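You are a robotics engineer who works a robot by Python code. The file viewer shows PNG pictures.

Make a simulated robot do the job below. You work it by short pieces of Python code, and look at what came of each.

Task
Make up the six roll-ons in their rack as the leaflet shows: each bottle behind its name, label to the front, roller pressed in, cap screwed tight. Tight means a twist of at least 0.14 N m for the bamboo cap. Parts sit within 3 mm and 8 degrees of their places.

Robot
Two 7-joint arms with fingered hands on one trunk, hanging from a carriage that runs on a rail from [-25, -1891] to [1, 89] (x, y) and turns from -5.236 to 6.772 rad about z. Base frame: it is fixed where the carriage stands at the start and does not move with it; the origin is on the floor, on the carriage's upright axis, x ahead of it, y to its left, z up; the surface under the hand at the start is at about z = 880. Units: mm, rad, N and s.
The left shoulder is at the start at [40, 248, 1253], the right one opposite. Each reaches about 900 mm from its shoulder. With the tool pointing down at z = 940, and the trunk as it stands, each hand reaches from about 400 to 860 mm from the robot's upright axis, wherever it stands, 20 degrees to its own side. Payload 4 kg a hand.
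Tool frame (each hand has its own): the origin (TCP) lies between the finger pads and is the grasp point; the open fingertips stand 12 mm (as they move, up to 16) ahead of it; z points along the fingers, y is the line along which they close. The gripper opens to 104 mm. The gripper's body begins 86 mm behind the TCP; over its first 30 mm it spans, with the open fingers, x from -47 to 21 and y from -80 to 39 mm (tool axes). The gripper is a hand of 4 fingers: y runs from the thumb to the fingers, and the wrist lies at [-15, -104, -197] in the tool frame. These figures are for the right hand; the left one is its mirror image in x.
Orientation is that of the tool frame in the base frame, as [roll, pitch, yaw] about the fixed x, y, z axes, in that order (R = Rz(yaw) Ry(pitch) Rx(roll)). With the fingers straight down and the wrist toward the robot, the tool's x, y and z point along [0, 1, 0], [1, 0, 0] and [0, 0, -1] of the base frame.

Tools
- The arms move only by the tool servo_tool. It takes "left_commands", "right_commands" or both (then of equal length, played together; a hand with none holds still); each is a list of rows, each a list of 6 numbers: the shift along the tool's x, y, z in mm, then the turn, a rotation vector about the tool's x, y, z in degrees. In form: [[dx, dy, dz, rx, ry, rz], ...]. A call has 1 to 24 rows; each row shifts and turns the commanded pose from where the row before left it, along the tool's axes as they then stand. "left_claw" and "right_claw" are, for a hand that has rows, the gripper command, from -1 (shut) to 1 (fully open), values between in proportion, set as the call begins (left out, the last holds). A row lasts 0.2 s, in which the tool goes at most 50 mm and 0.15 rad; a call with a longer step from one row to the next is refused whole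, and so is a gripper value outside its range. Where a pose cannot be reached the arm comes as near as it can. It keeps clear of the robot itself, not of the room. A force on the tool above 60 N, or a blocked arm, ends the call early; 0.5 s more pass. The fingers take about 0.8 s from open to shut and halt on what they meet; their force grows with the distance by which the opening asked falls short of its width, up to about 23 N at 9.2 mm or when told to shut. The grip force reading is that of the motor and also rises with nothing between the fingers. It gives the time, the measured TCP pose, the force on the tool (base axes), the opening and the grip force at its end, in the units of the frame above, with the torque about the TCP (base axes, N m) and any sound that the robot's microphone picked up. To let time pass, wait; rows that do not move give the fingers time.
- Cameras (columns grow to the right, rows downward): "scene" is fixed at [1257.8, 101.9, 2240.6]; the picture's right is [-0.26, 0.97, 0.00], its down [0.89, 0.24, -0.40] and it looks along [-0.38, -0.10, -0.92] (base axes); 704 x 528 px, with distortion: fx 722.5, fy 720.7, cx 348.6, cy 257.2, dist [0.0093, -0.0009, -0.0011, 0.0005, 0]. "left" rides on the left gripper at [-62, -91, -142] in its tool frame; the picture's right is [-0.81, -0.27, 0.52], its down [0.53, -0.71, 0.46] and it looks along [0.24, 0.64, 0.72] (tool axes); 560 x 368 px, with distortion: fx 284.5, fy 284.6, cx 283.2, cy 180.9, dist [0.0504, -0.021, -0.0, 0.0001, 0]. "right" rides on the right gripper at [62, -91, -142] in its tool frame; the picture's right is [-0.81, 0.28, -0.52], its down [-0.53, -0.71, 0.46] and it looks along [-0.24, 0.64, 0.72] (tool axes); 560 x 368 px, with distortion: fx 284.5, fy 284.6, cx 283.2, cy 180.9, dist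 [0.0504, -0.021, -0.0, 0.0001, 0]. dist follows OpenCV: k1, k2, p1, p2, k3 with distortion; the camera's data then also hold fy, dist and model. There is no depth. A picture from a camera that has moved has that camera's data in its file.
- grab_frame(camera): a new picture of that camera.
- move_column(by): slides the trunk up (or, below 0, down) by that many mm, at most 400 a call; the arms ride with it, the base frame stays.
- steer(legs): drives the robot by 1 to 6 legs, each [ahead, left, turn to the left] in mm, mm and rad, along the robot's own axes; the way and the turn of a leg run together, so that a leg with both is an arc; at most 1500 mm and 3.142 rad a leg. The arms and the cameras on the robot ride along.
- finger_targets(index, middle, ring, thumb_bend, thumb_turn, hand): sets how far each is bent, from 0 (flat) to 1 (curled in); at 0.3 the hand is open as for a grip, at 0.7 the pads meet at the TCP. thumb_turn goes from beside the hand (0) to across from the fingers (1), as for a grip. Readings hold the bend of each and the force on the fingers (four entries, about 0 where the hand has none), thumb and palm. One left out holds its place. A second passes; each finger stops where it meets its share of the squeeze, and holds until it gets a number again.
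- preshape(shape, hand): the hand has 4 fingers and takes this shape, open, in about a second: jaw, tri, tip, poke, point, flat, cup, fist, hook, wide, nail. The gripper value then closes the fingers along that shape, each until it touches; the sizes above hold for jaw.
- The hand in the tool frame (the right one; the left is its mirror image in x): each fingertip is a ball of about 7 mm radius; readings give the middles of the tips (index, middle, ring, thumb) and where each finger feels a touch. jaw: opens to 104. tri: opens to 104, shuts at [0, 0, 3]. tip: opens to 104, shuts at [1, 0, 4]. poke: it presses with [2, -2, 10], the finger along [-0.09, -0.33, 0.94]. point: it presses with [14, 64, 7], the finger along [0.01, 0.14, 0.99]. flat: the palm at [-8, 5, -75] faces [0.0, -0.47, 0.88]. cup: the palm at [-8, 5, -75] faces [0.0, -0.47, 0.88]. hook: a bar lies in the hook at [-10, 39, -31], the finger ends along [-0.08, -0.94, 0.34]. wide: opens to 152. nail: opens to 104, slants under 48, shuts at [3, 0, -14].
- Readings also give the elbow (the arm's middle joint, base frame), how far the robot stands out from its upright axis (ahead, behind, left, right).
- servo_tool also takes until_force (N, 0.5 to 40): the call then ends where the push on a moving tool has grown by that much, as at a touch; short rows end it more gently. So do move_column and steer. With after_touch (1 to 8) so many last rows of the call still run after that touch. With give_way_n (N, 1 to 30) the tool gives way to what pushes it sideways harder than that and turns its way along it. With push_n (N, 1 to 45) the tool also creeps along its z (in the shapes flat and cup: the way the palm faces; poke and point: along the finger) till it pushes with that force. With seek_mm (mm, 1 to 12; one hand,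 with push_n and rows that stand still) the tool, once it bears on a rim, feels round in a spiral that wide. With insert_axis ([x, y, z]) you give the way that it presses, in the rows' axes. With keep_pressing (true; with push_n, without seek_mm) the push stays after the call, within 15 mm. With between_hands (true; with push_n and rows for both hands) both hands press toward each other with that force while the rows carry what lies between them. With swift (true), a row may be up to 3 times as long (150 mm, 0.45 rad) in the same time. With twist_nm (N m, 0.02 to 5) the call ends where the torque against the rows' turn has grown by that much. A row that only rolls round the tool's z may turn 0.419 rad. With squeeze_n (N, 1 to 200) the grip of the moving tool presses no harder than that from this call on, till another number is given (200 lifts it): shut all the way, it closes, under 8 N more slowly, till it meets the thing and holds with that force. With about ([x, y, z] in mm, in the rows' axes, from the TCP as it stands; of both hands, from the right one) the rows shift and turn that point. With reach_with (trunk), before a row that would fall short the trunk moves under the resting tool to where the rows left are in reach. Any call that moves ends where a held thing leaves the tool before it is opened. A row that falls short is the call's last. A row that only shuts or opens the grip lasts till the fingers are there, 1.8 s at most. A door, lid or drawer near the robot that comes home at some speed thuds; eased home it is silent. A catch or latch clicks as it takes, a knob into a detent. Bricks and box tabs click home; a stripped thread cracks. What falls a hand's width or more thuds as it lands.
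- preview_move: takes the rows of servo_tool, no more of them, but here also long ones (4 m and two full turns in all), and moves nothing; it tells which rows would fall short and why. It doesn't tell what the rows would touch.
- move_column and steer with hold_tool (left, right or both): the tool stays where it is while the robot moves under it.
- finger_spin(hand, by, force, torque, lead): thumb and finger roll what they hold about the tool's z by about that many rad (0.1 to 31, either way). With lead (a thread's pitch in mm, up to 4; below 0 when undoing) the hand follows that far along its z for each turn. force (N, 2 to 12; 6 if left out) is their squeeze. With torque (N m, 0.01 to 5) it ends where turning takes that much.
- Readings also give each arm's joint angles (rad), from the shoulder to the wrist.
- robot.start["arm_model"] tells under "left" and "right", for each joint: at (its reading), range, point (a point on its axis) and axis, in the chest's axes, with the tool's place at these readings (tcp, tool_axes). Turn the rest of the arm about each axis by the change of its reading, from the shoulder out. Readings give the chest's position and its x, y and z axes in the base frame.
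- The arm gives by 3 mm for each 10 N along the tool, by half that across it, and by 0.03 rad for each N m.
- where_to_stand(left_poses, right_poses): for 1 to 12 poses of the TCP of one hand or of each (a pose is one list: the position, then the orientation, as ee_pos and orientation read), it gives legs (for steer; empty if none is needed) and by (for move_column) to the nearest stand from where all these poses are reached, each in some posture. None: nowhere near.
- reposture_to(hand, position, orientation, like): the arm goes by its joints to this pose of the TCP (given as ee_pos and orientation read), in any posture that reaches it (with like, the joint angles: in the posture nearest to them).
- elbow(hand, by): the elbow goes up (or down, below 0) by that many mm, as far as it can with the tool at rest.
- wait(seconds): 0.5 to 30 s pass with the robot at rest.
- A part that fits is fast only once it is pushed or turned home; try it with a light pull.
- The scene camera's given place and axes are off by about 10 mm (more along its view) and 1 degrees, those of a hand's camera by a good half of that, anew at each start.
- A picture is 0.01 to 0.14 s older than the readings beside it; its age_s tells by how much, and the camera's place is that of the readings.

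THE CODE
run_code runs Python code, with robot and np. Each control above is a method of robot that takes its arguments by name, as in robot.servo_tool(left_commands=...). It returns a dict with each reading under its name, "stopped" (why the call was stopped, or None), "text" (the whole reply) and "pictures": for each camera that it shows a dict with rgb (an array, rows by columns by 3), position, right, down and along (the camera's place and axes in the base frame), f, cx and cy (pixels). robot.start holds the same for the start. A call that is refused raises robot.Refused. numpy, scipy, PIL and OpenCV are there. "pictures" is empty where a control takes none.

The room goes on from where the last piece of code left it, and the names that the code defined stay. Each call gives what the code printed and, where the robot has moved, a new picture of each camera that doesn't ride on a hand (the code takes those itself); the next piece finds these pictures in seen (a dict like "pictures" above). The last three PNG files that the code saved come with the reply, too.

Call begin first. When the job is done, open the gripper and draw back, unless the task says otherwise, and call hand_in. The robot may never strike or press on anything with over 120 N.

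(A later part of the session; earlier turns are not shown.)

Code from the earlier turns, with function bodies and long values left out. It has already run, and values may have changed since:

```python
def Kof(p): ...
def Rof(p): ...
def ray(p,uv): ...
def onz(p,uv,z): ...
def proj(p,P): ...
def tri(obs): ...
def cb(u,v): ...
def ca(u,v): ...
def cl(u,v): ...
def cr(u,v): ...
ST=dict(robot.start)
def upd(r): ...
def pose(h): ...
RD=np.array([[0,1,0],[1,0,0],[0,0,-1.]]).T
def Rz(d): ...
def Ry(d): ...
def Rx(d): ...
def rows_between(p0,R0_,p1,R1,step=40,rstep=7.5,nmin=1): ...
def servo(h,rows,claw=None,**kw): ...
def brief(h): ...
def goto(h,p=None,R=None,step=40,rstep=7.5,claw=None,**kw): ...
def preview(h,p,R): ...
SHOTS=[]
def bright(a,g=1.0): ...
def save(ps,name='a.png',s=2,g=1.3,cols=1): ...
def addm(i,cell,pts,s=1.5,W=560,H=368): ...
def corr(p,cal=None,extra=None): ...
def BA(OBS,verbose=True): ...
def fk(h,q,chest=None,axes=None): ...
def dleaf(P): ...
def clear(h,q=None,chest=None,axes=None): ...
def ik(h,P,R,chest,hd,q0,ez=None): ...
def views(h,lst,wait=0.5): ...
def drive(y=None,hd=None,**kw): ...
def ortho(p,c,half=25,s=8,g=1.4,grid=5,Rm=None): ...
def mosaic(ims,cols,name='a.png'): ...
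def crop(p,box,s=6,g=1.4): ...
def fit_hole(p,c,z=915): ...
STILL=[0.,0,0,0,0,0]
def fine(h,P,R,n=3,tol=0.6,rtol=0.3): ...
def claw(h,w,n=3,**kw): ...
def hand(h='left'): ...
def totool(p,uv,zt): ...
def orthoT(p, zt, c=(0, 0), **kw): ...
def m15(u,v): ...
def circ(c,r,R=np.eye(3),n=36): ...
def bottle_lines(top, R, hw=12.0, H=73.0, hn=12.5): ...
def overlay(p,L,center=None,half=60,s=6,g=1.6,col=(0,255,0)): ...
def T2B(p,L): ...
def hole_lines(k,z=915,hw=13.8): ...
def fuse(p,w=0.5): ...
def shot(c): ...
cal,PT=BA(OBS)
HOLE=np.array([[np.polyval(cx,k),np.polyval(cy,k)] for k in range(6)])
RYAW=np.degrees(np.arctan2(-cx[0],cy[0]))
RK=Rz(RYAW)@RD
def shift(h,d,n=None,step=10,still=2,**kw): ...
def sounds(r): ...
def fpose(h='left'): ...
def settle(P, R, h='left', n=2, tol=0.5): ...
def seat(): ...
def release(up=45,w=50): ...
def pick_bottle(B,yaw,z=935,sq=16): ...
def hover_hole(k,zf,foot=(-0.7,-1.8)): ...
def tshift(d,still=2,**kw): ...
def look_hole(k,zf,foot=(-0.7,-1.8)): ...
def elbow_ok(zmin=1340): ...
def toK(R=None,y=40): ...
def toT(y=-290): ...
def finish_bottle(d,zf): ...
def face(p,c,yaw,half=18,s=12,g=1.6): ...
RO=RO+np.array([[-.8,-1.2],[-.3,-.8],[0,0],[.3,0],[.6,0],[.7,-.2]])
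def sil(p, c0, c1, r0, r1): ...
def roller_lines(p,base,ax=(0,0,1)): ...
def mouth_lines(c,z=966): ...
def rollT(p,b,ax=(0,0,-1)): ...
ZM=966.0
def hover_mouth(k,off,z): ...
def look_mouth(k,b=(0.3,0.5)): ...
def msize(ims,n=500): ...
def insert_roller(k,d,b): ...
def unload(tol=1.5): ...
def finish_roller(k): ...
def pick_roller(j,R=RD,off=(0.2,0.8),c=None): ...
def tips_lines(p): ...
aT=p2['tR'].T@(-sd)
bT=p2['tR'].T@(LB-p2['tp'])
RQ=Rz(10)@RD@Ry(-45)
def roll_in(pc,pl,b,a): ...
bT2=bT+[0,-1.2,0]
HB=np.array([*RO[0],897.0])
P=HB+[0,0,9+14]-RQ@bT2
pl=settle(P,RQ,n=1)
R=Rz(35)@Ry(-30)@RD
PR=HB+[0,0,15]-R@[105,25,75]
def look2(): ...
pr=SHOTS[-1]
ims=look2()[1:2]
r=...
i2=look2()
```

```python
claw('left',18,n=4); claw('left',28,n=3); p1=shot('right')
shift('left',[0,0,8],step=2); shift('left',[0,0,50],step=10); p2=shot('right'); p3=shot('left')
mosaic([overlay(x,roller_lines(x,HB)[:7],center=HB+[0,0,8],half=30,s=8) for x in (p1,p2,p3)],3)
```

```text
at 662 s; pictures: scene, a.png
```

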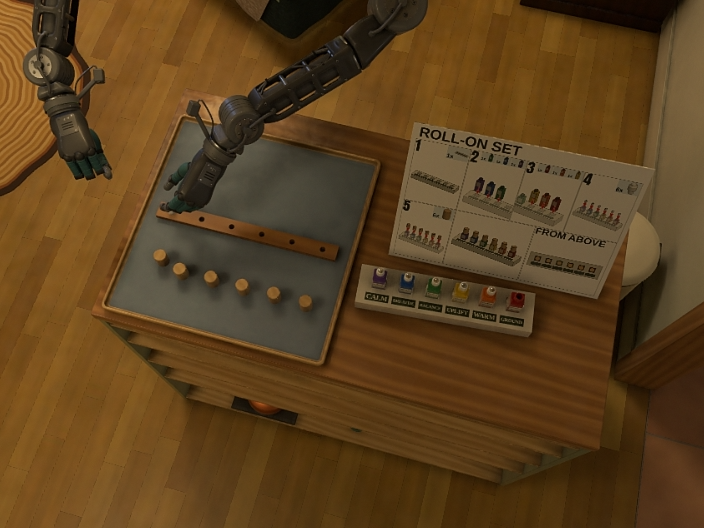

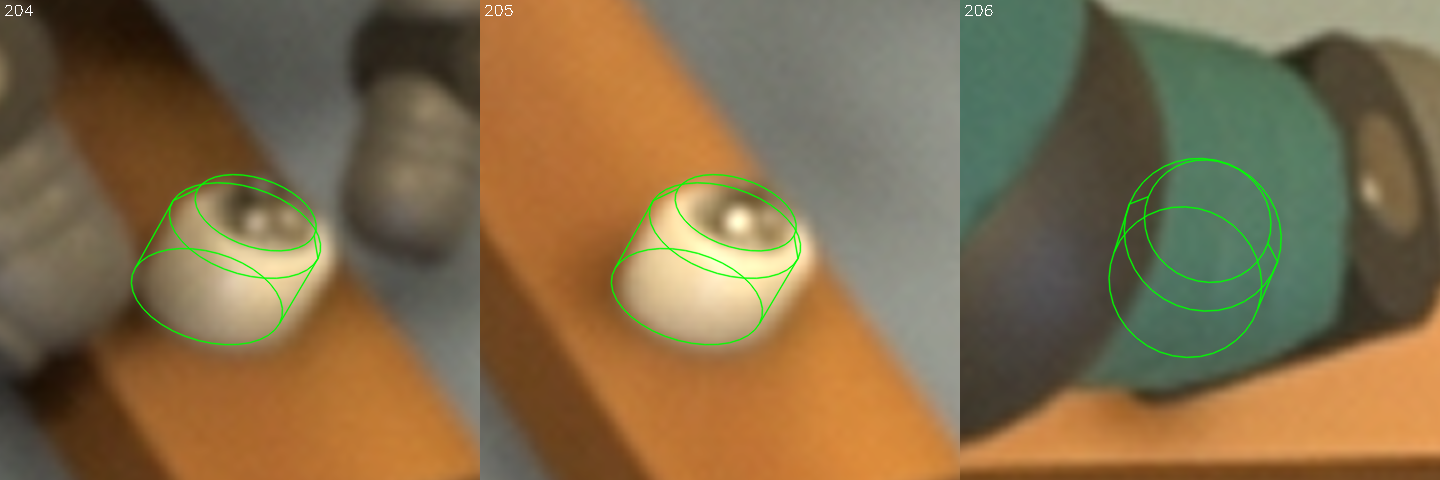

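```python
goto('right',[600,-600,1100],pose('right')[1]); goto('right',[380,-850,1200],Rz(-10)@Ry(-10)@RD); brief('right')
goto('left',[700,-390,1020],RD)
upd(robot.move_column(by=float(1450-ST['chest position'][2]),hold_tool='left'))
drive(-380,-42,hold_tool='left'); brief('left'); print(ST['left_joint angles'])
upd(robot.preshape(shape='tri',hand='left')); claw('left',36,n=5)
zb=pick_roller(0)
goto('left',[740,-340,1060],RK); goto('left',[765,-330,1090],RK); elbow_ok(); drive(40); print(clear('left'),ST['left_joint angles'])
p=hover_mouth(5,(0.0,0.3),1002); mosaic(msize(look_mouth(5)),2); print(ST['left_joint angles'],ST['left_elbow'])
```

```text
right p [ 379.2 -851.7 1203.2] rpy [2.965, -0.001, 1.394] F [0.3, 0.3, -1.2] T [-0.01, 0.01, 0.0] w 0.0 g 0.1 elb [-85.2, -969.1, 1375.5] stop None
drive [-3.8, -381.5, -0.731] [-4.2, -381.4, 1447.3] None
left p [ 701.9 -385.5 1021.2] rpy [-3.139, -0.001, 1.579] F [-0.6, -0.4, 0.0] T [-0.02, -0.01, 0.0] w 25.8 g 0.0 elb [463.9, -73.9, 1350.0] stop None
[0.744, 1.203, -1.19, 1.709, 0.536, -1.098, 1.534]
[-0.04  1.34  0.69] [243, 243, 435, 436] None
[ 0.7  -0.28  1.14]
w 3.9 g 8.1 ff [4.1, 2.9, 0.0, 0.0, 7.3, 0.0] tips [[-8.6, 6.5, 4.6], [8.7, 8.7, 4.0], [24.2, -4.4, -65.2], [0.3, -12.8, 2.8]]
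left p [ 718.9 -397.1  910.8] rpy [-3.14, 0.006, 1.572] F [0.3, -0.2, 1.4] T [0.03, 0.0, 0.02] w 3.9 g 8.1 elb [456.9, -121.6, 1291.1] stop None
w 4.0 g 7.8 ff [4.3, 2.7, 0.1, 0.0, 7.3, 0.0] tips [[-10.4, 6.2, 4.8], [8.7, 8.7, 4.0], [25.7, -4.1, -66.7], [0.3, -12.8, 2.8]]
zb 13.338118518115948
drive [-0.8, 37.0, -0.719] [0.5, 37.0, 1447.6] None
[248, 181, 183, 183] [0.784, 1.318, -1.072, 1.637, 0.719, -1.079, 1.337]
[-1.24  0.07 -0.19] [320, 112, 117, 123]
[ 750.79  311.74 1001.81] base z 988.476171427657
[0.511, 1.635, -1.3, 1.534, 0.67, -0.436, 1.513] [415.5, 432.2, 1442.8]
at 700 s; pictures: scene, c.png, a.png
```

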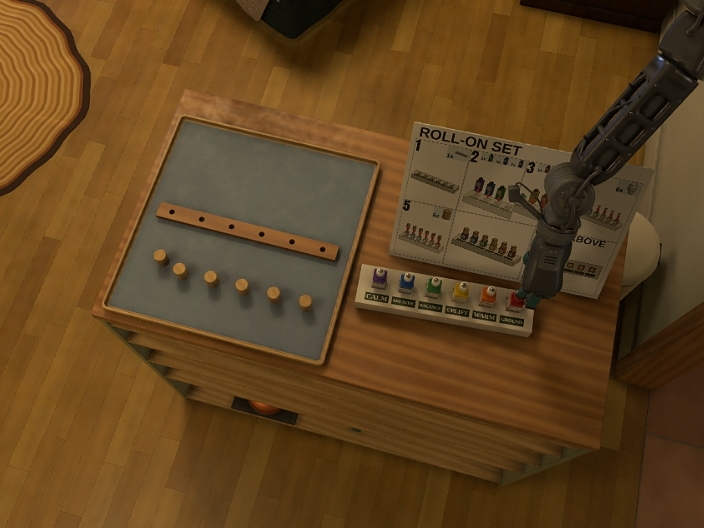

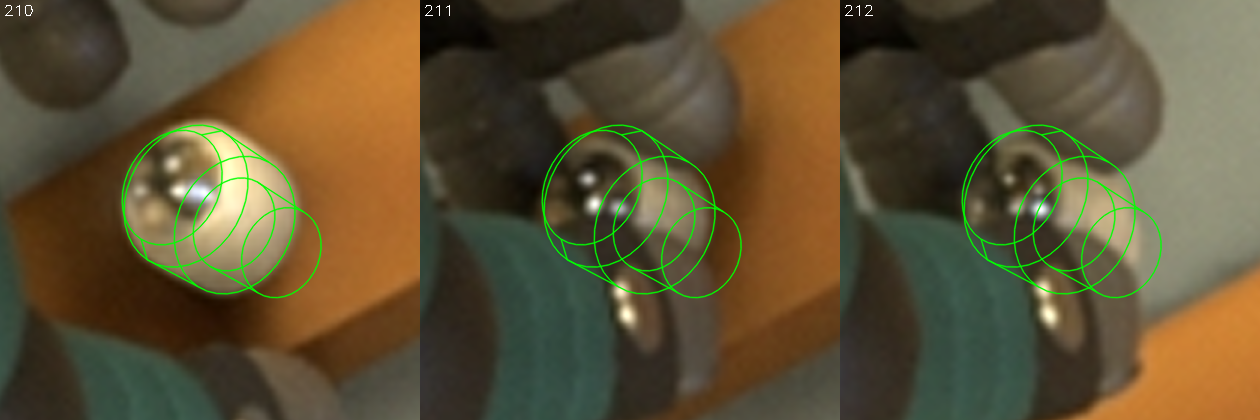

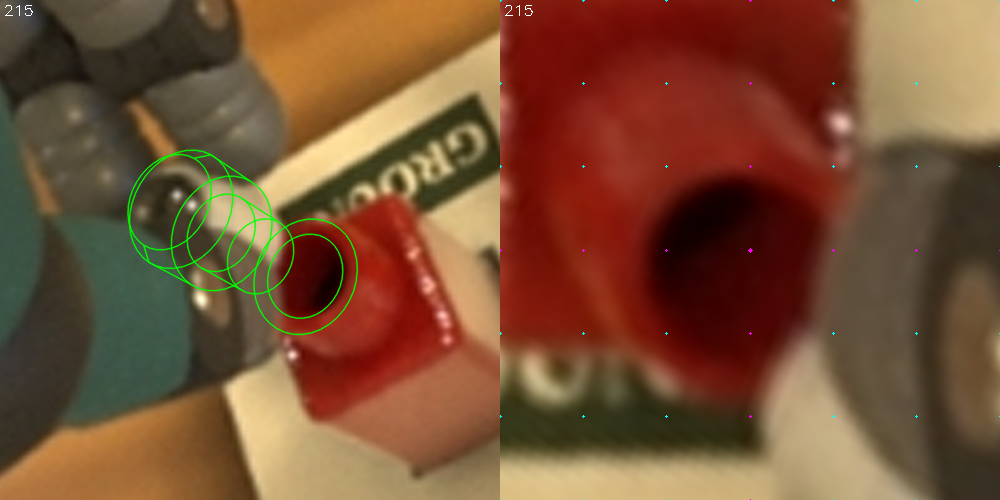

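```python
r=insert_roller(5,(-1.1,1.6),(0.9,-0.5))
if 'heard: snap' in r['text']:
    finish_roller(5)
    out=views('left',[([790,350,1020],RK),([800,280,1020],RK),([800,210,1020],RK),([805,140,1020],RK)])
    mosaic([ortho(out[j],[*HOLE[k],977],half=14,s=10) for k,j in [(0,3),(1,3),(2,2),(3,1),(4,0),(5,0),(0,3),(1,2),(2,3),(3,2),(4,1),(5,1)]],6,'c.png')
```

```text
[753.63 309.47 999.1 ] base z 985.7638808236371
left p [753.3 310.4 981.1] rpy [3.138, 0.006, 1.629] F [0.1, -1.2, 0.4] T [0.0, 0.04, -0.01] w 3.7 g 12.2 elb [426.2, 428.2, 1425.6] stop stopped in row 19 (left hand): the force on the tool changed by as much as was asked; the commanded pose now lies on the row's line, as far along as the tool got
["left joints allow a turn about the tool's z of: [0.175, -2.269]", 'heard: snap', "stopped in row 19 (left hand): the force on the tool changed by as much as was asked; the commanded pose now lies on the row's line, as far along as the tool got"]
w 3.7 g 12.2 ff [6.5, 5.9, 0.0, 0.0, 11.1, 0.0] tips [[-8.3, 6.7, 5.4], [8.9, 9.5, 3.7], [25.7, -4.1, -66.7], [-0.7, -10.9, 1.9]]
[753.12 310.35 980.65] base z 967.307034706083
left p [755.3 311.4 977.7] rpy [3.136, 0.004, 1.633] F [-1.3, -0.7, 9.3] T [-0.02, 0.04, -0.02] w 4.4 g 11.6 elb [427.6, 429.0, 1424.4] stop None
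["left joints allow a turn about the tool's z of: [0.175, -2.269]"]
left p [751.4 308.8 980.8] rpy [3.141, 0.005, 1.634] F [0.0, 1.0, -0.6] T [0.01, 0.04, 0.0] w 4.9 g 8.9 elb [424.2, 430.7, 1429.6] stop None
219 [ 790.6  350.7 1018.3] [ 0.49  1.61 -1.23  1.35  1.01 -0.38  1.13] [314, 148, 162, 168]
220 [ 799.6  281.6 1021.2] [ 0.55  1.52 -1.16  1.4   0.88 -0.55  1.21] [289, 150, 169, 175]
221 [ 800.4  208.8 1018.9] [ 0.6   1.41 -1.1   1.43  0.79 -0.7   1.26] [261, 145, 168, 174]
222 [ 804.   141.1 1018.9] [ 0.67  1.26 -1.07  1.4   0.71 -0.85  1.26] [227, 142, 171, 178]
at 720 s; pictures: scene, a.png, b.png, c.png
```

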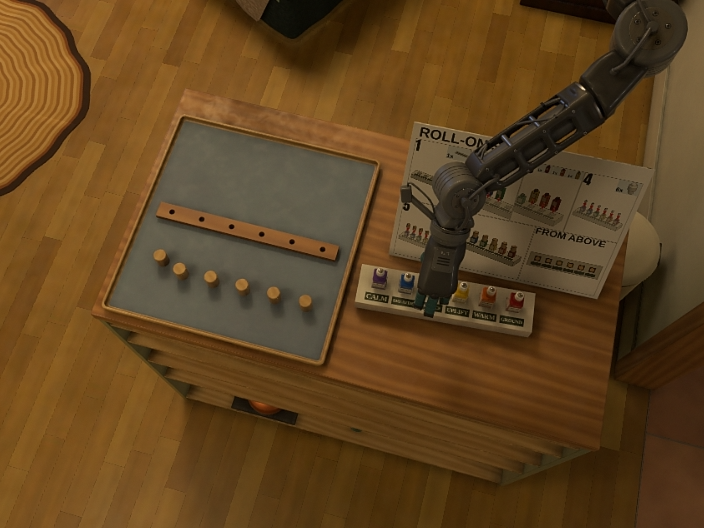

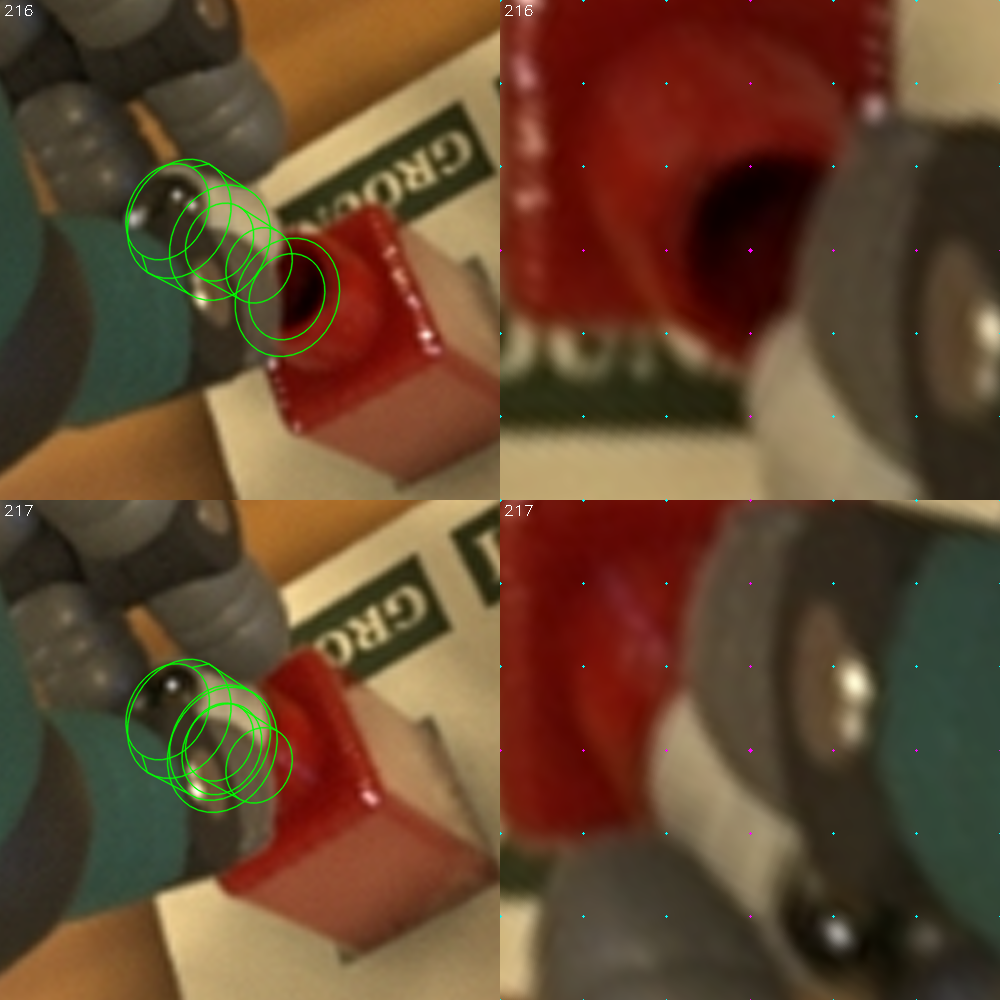

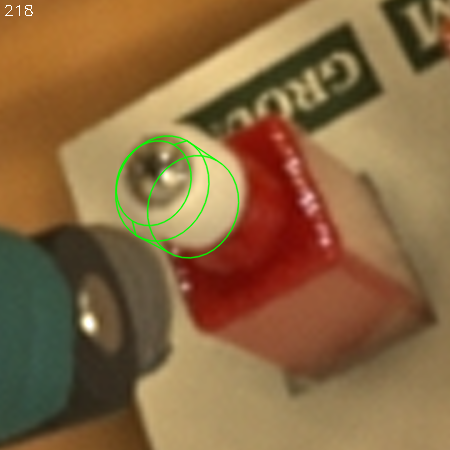

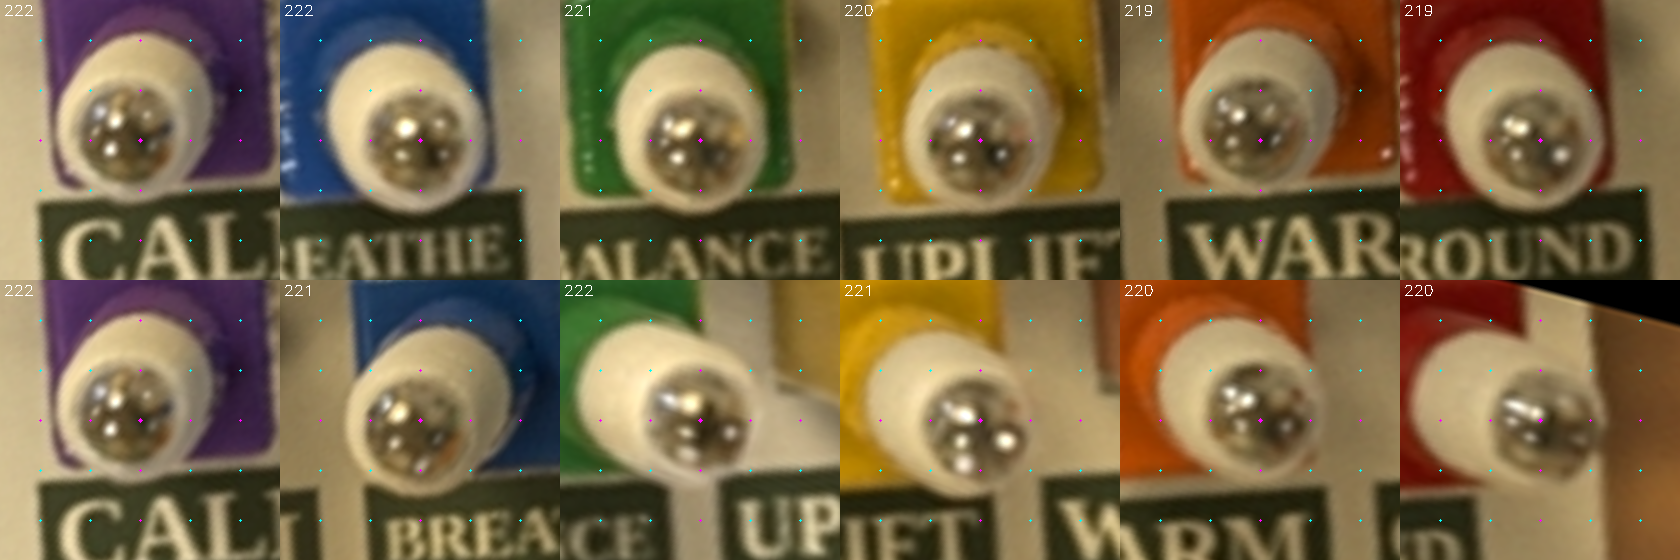

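```python
MO=HOLE+np.array([[-.5,-1.1],[.5,-.3],[.2,-.3],[.4,-.8],[-.6,-.1],[0,0]])
toT(-290); claw('left',44)
CP={j:PT['c%d'%(j+1)][:2].copy() for j in range(6)}
def cap_lines(p,top,ax=(0,0,1),r=11.8,H=31): 
    top=np.array(top,float); return sil(p,top,top-H*np.array(ax,float),r,r)
P=np.array([*CP[5],960]); print(preview('left',[*CP[5],908],RD)['text'].split('\n')[0])
goto('left',P+[0,0,60],RD); goto('left',P,RD,step=15); upd(robot.wait(seconds=0.5)); p=shot('left'); print(clear('left'),ST['left_joint angles'])
ims=[ortho(p,[*CP[j],916.5],half=17,s=12) for j in (5,4,3)]+[ortho(SHOTS[i],[*CP[j],916.5],half=17,s=12) for i,j in ((32,3),(31,2),(30,0))]
mosaic(ims,3); mosaic([overlay(p,cap_lines(p,[*CP[j],916.5]),half=40,s=6) for j in (5,4)]+[overlay(SHOTS[184],cap_lines(SHOTS[184],[*CP[0],916.5]),half=40,s=6)],3,'b.png')
```

```text
drive [-4.0, -283.8, -0.719] [-3.9, -283.4, 1445.6] None
every row is in reach
[218, 136, 212, 218] [0.625, 1.215, -1.121, 1.007, 0.995, -0.501, 0.869]
at 730 s; pictures: scene, a.png, b.png
```

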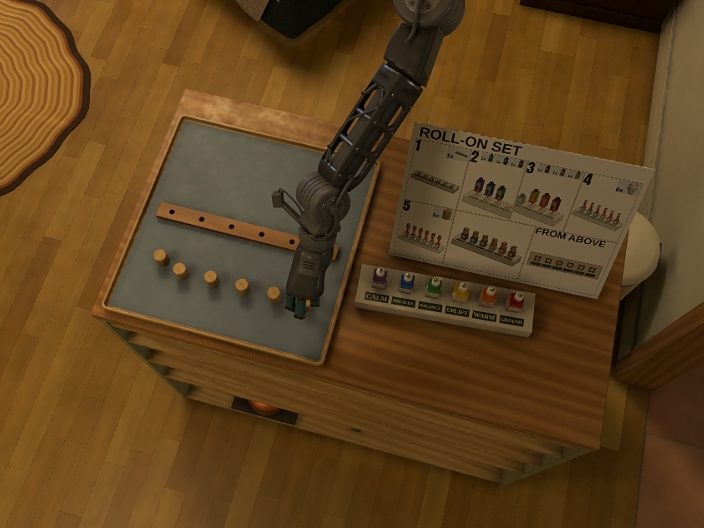

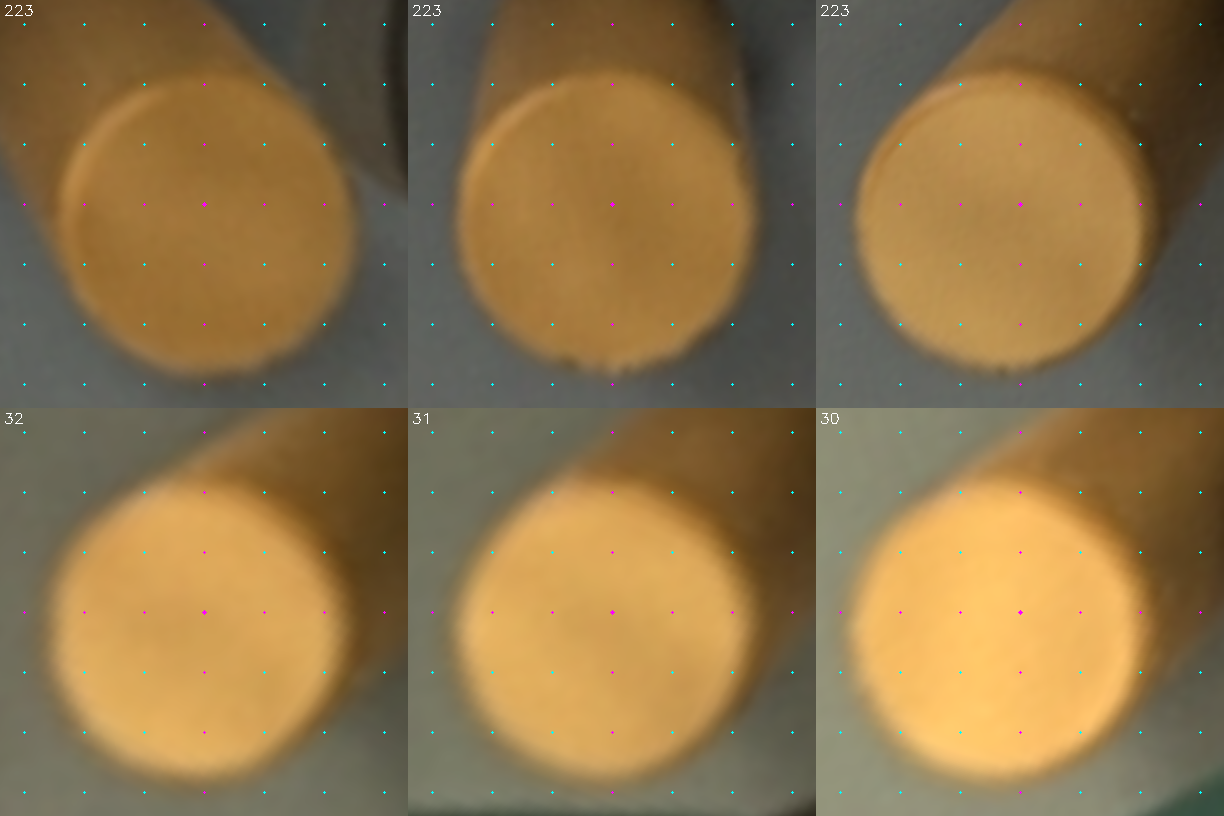

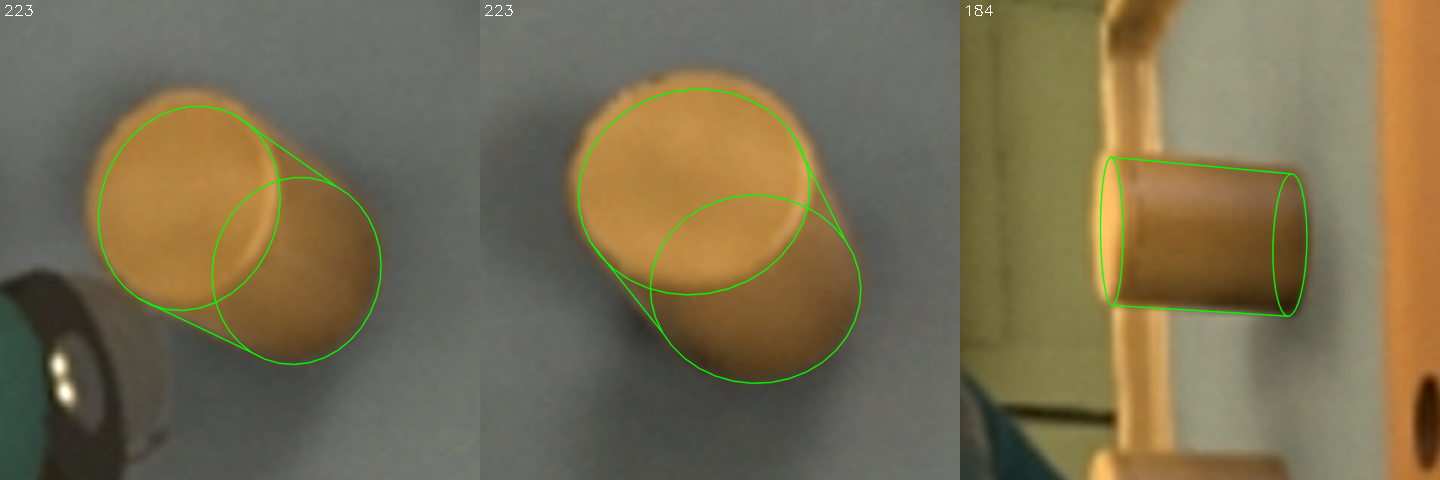

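```python
for j in range(6): CP[j]=PT['c%d'%(j+1)][:2]+[1.1,-0.4]
def cap_lines(p,top,ax=(0,0,1),r=12.3,H=32.3): 
    top=np.array(top,float); return sil(p,top,top-H*np.array(ax,float),r,r)
def capT(p,xy,zc): return cap_lines(p,p['tp']+p['tR']@[xy[0],xy[1],zc-32.3],-p['tR'][:,2])
def pick_cap(j,R=RD,off=(0.0,-0.3),sq=12):
    P=np.array([*CP[j],909])-R@[off[0],off[1],0]
    if np.linalg.norm(pose('left')[0][:2]-P[:2])>10: goto('left',[P[0],P[1],1000],R)
    goto('left',[P[0],P[1],940],R,step=15); upd(robot.wait(seconds=0.5)); p0=settle([P[0],P[1],932],R,n=1)
    r=shift('left',[*(0.7*(P-p0['tp'])[:2]),P[2]-p0['tp'][2]],step=3,until_force=2.5); p1=shot('left'); print(p1['tp']-P,clear('left'),r['stopped'])
    if r['stopped']: raise RuntimeError('touch')
    if np.linalg.norm((p1['tp']-P)[:2])>1.5: shift('left',[*(0.7*(P-p1['tp'])[:2]),0]); p1=shot('left'); print(p1['tp']-P)
    r=claw('left',0,n=6,squeeze_n=sq); hand(); brief('left'); p2=shot('left')
    shift('left',[0,0,10],step=2); r=shift('left',[0,0,55],step=12); p4=shot('left'); hand()
    zc=p2['tp'][2]-885.5; print('zc',zc)
    mosaic([overlay(x,capT(x,off,zc),center=x['tp']+x['tR']@[0,0,8],half=42,s=6) for x in (p1,p2,p4)],3,'c.png')
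    return zc
zc=pick_cap(5); p=SHOTS[-1]; mosaic([orthoT(p,zc-32.3,half=18,s=14),orthoT(p,zc,half=18,s=14)],2)
```

```text
[-0.73  0.1  -1.01] [193, 114, 187, 193] None
w 16.7 g 9.5 ff [5.6, 4.6, 0.0, 0.0, 8.3, 0.0] tips [[-9.2, 12.1, 4.3], [8.5, 15.9, 3.0], [25.7, -6.8, -64.4], [-0.1, -18.0, 2.9]]
left p [842.9 -78.1 908.1] rpy [3.133, 0.002, 1.572] F [-0.1, 0.2, -0.2] T [-0.03, 0.0, 0.0] w 16.7 g 9.5 elb [455.8, 5.1, 1309.2] stop None
w 15.9 g 8.7 ff [5.1, 4.6, 0.0, 0.0, 7.3, 0.0] tips [[-8.3, 9.7, 3.8], [9.3, 17.0, 2.7], [24.7, -3.7, -65.3], [0.1, -16.9, 2.8]]
zc 23.10836384211916
at 740 s; pictures: scene, c.png, a.png
```

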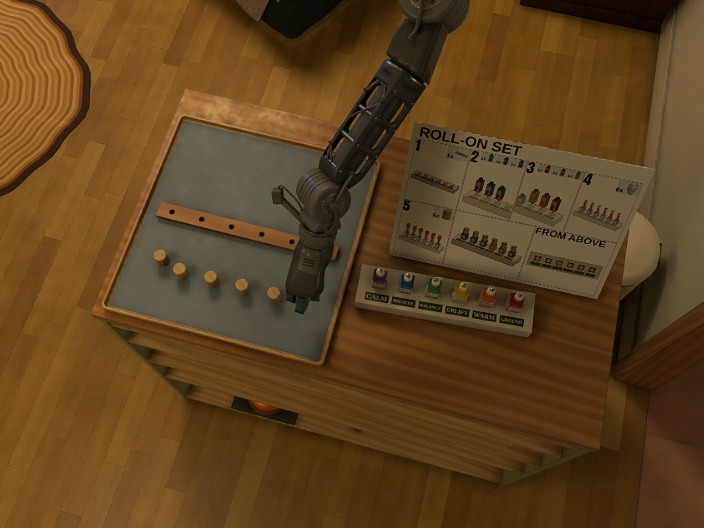

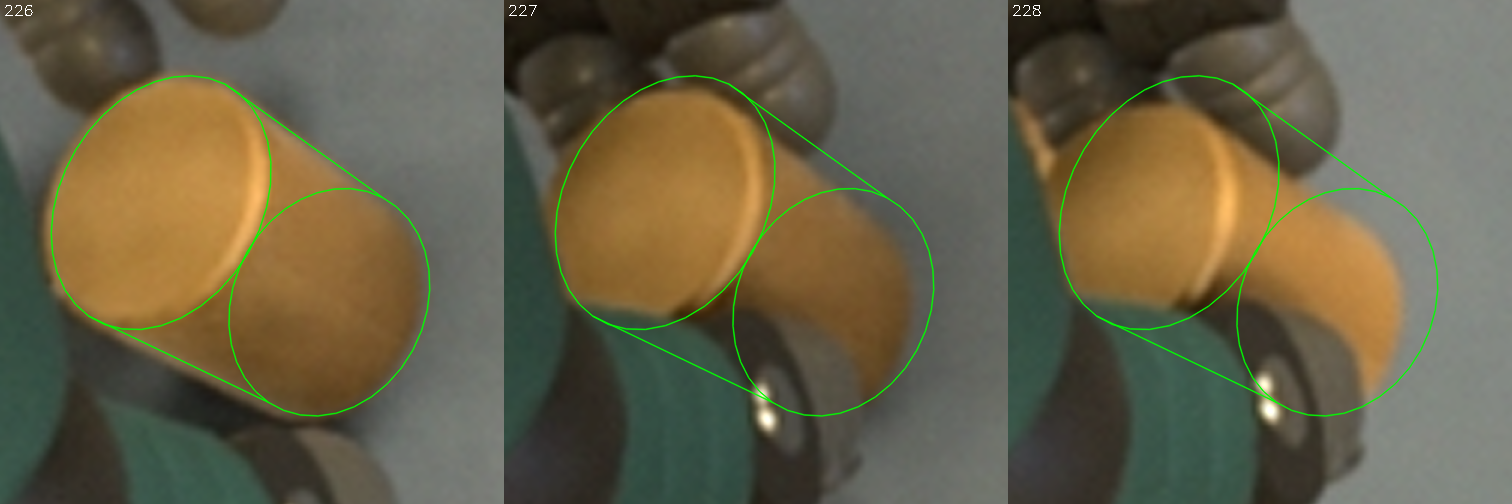

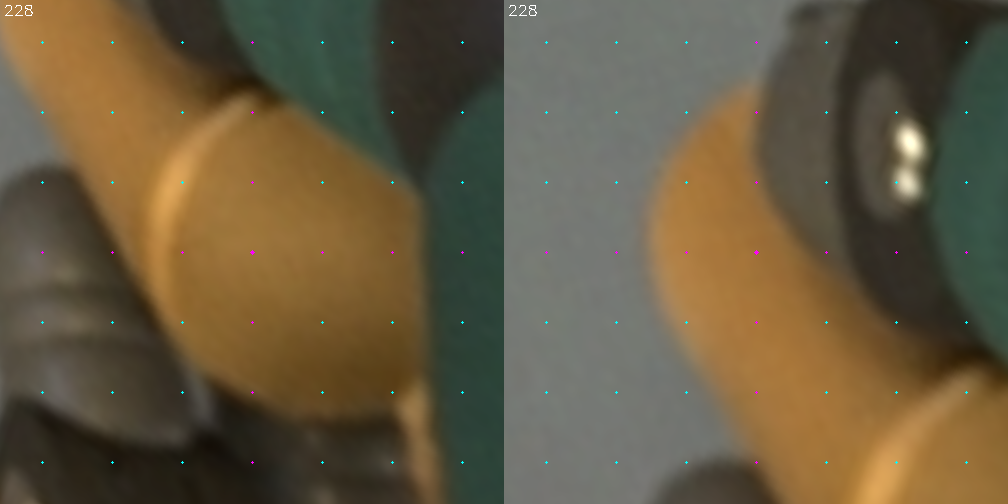

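```python
upd(robot.wait(seconds=3)); hand(); pa=shot('left'); upd(robot.wait(seconds=5)); hand(); pb=shot('left')
mosaic([overlay(x,capT(x,(4.8,-0.4),zc),center=x['tp']+x['tR']@[0,0,8],half=42,s=6) for x in (p,pa,pb)],3)
```

```text
w 15.9 g 8.8 ff [4.7, 4.8, 0.0, 0.0, 7.6, 0.0] tips [[-8.3, 9.7, 3.8], [8.7, 16.7, 3.5], [24.7, -3.7, -65.3], [1.0, -17.3, 3.7]]
w 17.1 g 8.5 ff [4.6, 4.0, 0.0, 0.0, 6.6, 0.0] tips [[-8.3, 9.7, 3.8], [9.4, 16.2, 2.8], [24.7, -3.7, -65.3], [1.0, -17.3, 3.7]]
at 748 s; pictures: scene, a.png
```

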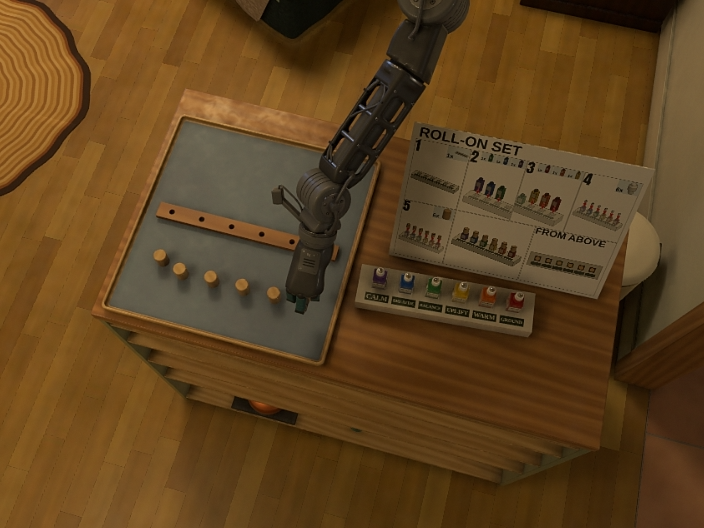

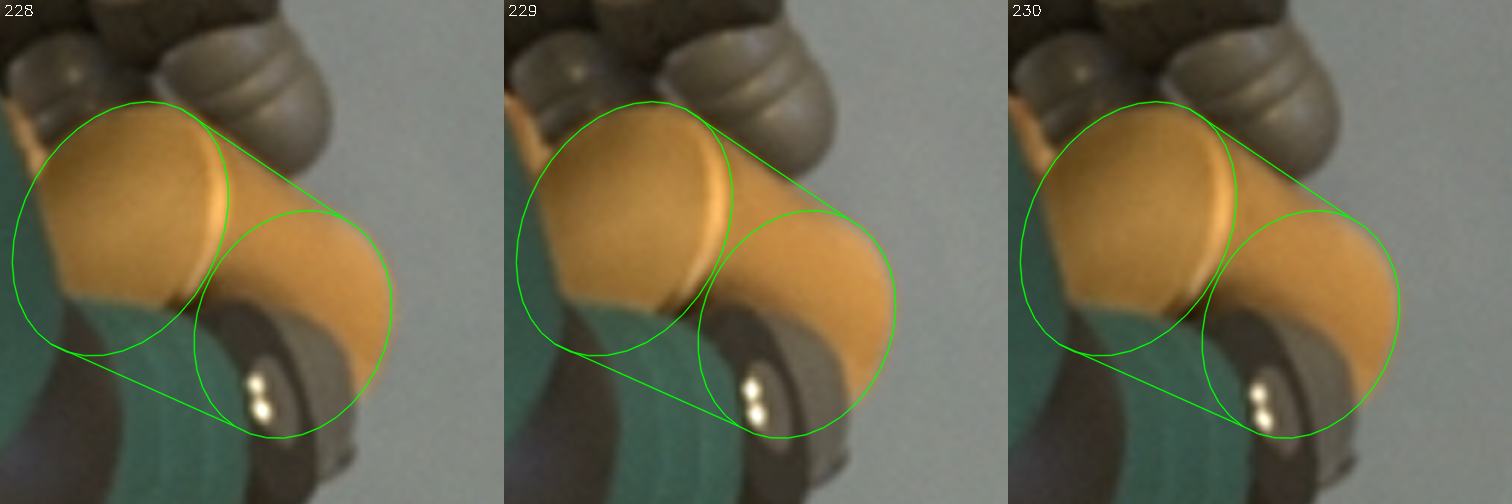

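```python
def look_cap(k,xy,half=50):
    p=shot('left'); print(p['tp'],'cap bottom',p['tp']+p['tR']@[xy[0],xy[1],zc]-[*MO[k],0])
    return [overlay(p,capT(p,xy,zc)+roller_lines(p,[*MO[k],ZM])[:7],center=p['tp']+p['tR']@[0,0,22],half=half,s=5),orthoT(p,p['tp'][2]-977,half=15,s=500/30)[:500,:500]]
xy=(5.0,-0.6)
toK(); p=hover_mouth(0,xy,1020); hand(); mosaic(msize(look_cap(0,xy)),2)
```

```text
drive [0.6, 37.1, -0.726] [0.0, 38.5, 1448.9] None
[244, 182, 184, 184]
[-0.06 -0.55  0.68] [199, 126, 142, 148]
w 15.8 g 11.2 ff [5.6, 5.1, 0.1, 0.0, 8.6, 0.0] tips [[-7.8, 8.9, 2.1], [8.7, 15.8, 2.6], [24.7, -3.7, -65.3], [-0.2, -18.0, 2.4]]
[ 771.23   45.13 1020.68] cap bottom [ -0.08  -0.46 997.59]
at 758 s; pictures: scene, a.png
```

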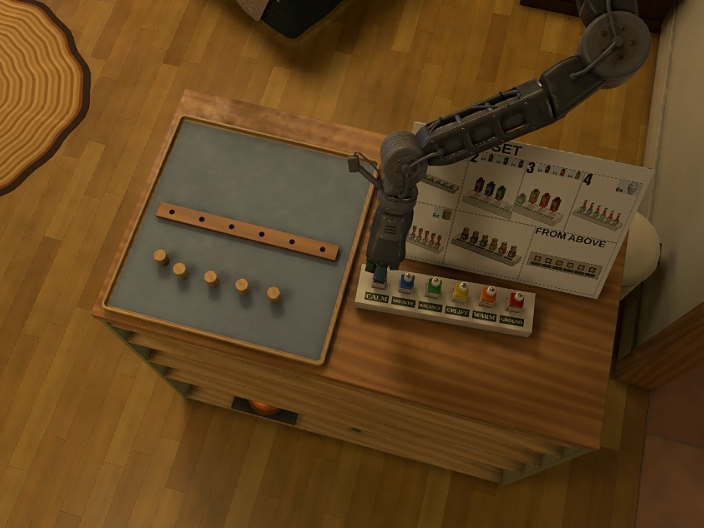

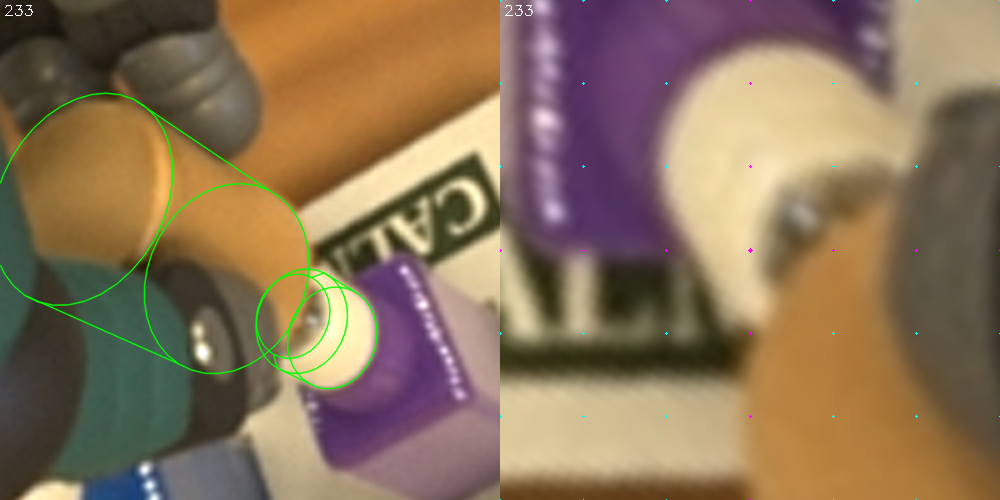

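```python
r=shift('left',[0,0.4,-20],step=3,until_force=2.5); brief('left'); ims=look_cap(0,xy)[:1]
if not r['stopped']: r=shift('left',[0,0,-28],step=1.3,until_force=2.5); brief('left')
print(sounds(r)); hand(); ims+=look_cap(0,xy)[:1]; mosaic(ims,2)
```

```text
left p [ 771.    44.2 1001.2] rpy [-3.141, -0.003, 1.637] F [0.4, 0.1, -0.1] T [-0.01, 0.0, -0.02] w 15.8 g 10.3 elb [470.3, 314.6, 1322.0] stop None
[771.29  43.74 999.84] cap bottom [ -0.02  -1.87 976.75]
left p [770.9  44.8 983.8] rpy [3.14, -0.005, 1.638] F [0.3, 1.3, 1.0] T [0.03, 0.02, -0.02] w 15.0 g 12.2 elb [469.6, 311.8, 1314.9] stop stopped in row 15 (left hand): the force on the tool changed by as much as was asked; the commanded pose now lies on the row's line, as far along as the tool got
["left joints allow a turn about the tool's z of: [0.698, -1.571]", "stopped in row 15 (left hand): the force on the tool changed by as much as was asked; the commanded pose now lies on the row's line, as far along as the tool got"]
w 15.0 g 12.2 ff [5.0, 6.6, 0.0, 0.0, 9.7, 0.0] tips [[-8.6, 9.2, 3.0], [8.7, 15.8, 2.6], [24.7, -3.7, -65.3], [0.1, -17.6, 2.9]]
[771.2   44.46 984.07] cap bottom [ -0.06  -1.13 960.98]
at 763 s; pictures: scene, a.png
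```

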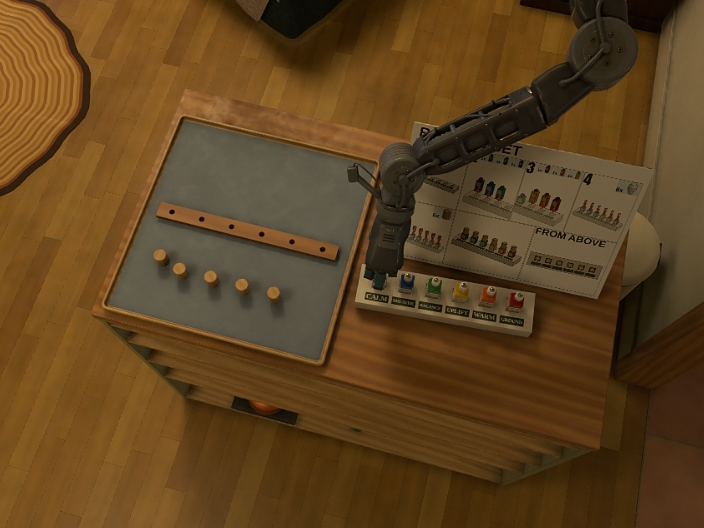

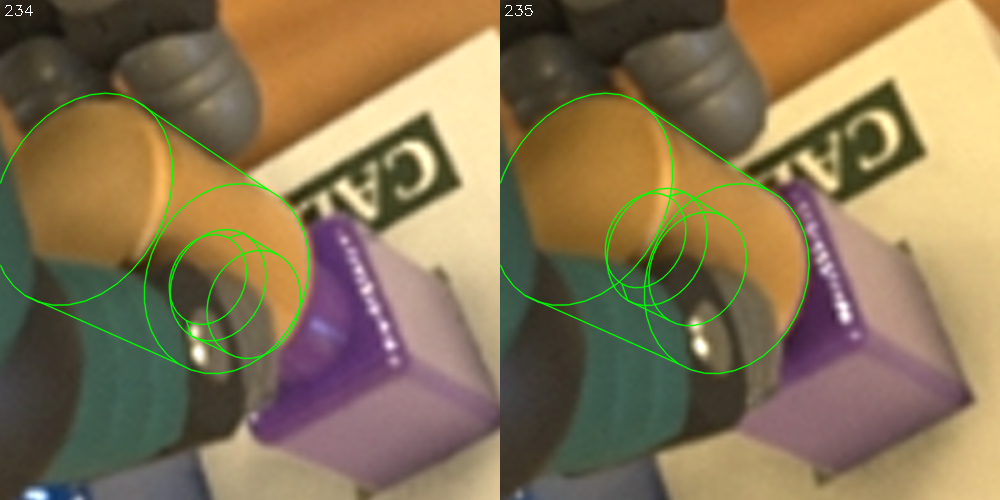

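```python
print(robot.preview_move(left_commands=[[0,0,0,0,0,5]]*11)['text'].split('\n')[0])
r=servo('left',[STILL]*3+[[0,0,0,0,0,5]]*9,push_n=3,twist_nm=0.15,about=[xy[0],xy[1],0]); brief('left'); print(sounds(r),clear('left'),ST['left_joint angles']); hand()
mosaic(look_cap(0,xy)[:1],1)
```

```text
every row is in reach
left p [769.2  45.2 984.2] rpy [-3.14, -0.005, 0.854] F [0.4, 0.5, 2.2] T [0.01, -0.01, 0.03] w 16.6 g 11.8 elb [468.8, 337.9, 1342.5] stop None
["left joints allow a turn about the tool's z of: [0.0, 0.0]"] [207, 119, 152, 143] [0.747, 1.159, -1.192, 1.3, 1.19, -0.483, 0.257]
w 16.6 g 11.8 ff [5.3, 6.8, 0.1, 0.1, 10.9, 0.0] tips [[-8.6, 9.2, 3.0], [7.6, 15.7, 3.3], [25.5, -4.0, -66.2], [0.1, -17.6, 2.9]]
[768.3   45.15 983.95] cap bottom [  0.84  -1.2  960.87]
at 766 s; pictures: scene, a.png
```

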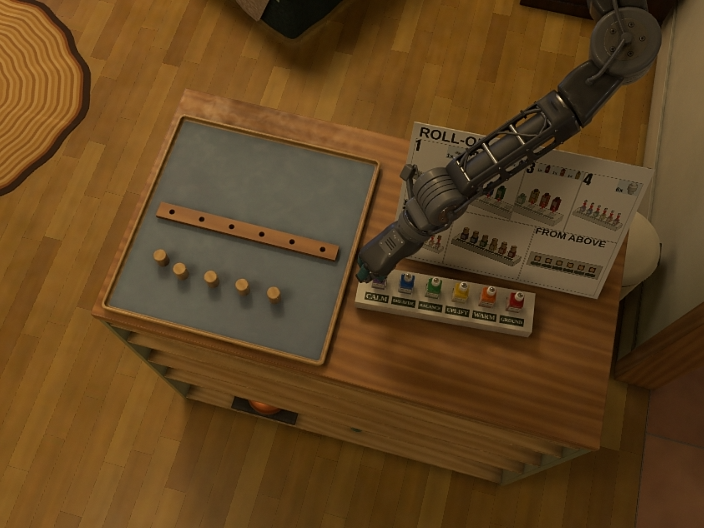

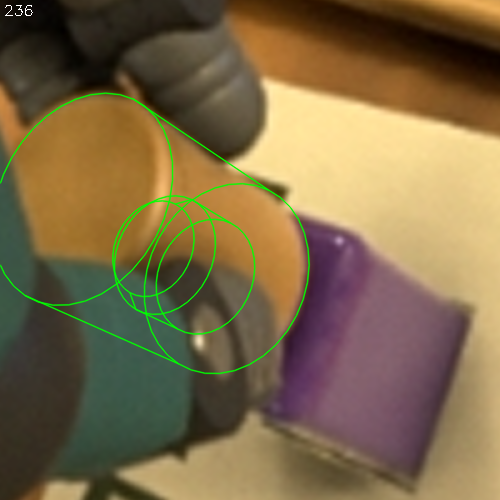

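```python
unload(); claw('left',40,n=4); shift('left',[0,0,3],step=3)
goto('left',[MO[0][0],MO[0][1],987],RK,rstep=6); upd(robot.preshape(shape='tip',hand='left')); claw('left',40,n=5)
p=settle([MO[0][0]+1.0,MO[0][1],984],RK,n=1); hand(); print(p['tp'])
def show_cap(k,p,ztop,half=55): return overlay(p,cap_lines(p,[*MO[k],ztop])+bottle_lines([*MO[k],ZM],Rz(RYAW))[2:3],center=[*MO[k],968],half=half,s=6)
mosaic([show_cap(0,p,993.3)],1)
```

```text
w 39.0 g 0.1 ff [0.1, 0.1, 0.0, 0.0, 0.0, 0.1] tips [[-0.7, 26.5, 3.6], [9.4, -3.9, -47.3], [24.9, -7.6, -56.4], [-0.2, -28.9, 2.9]]
[771.85  52.03 984.15]
at 778 s; pictures: scene, a.png
```

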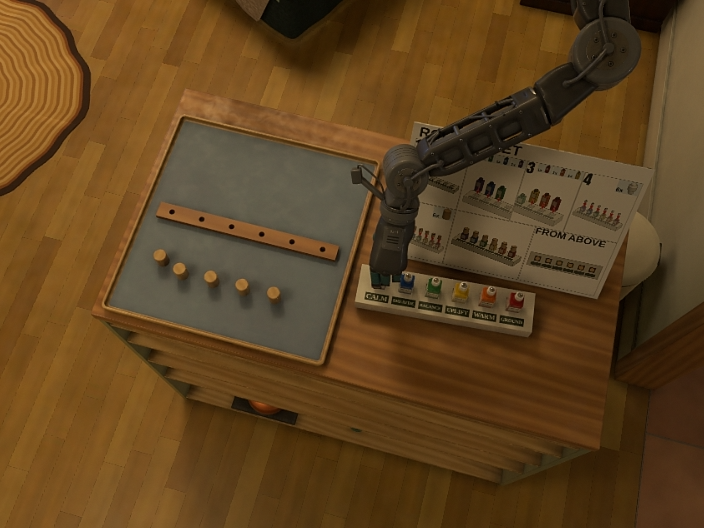

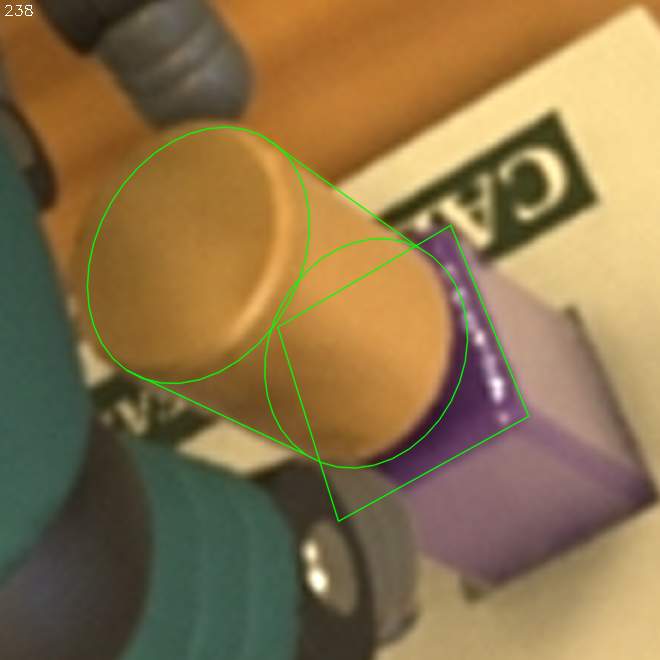

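```python
r=upd(robot.finger_spin(hand='left',by=3.14,force=8,torque=0.18,lead=2.0)); print(sounds(r)); brief('left'); hand(); print(ST['time_s'])
p2=shot('left'); mosaic([show_cap(0,p,993.3),show_cap(0,p2,993.3)],2)
```

```text
['fingers rolled: 3.142', 'strokes: 6']
left p [770.8  51.7 982.6] rpy [-3.138, -0.002, 1.642] F [0.3, -0.1, 0.4] T [-0.05, -0.01, 0.04] w 30.4 g 0.1 elb [465.5, 319.3, 1313.7] stop None
w 30.4 g 0.1 ff [0.0, 0.1, 0.1, 0.0, 0.0, 0.1] tips [[-1.7, 20.0, 3.6], [8.4, -2.0, -51.2], [24.8, -7.3, -59.7], [0.5, -23.0, 2.8]]
793.6
at 794 s; pictures: scene, a.png
```

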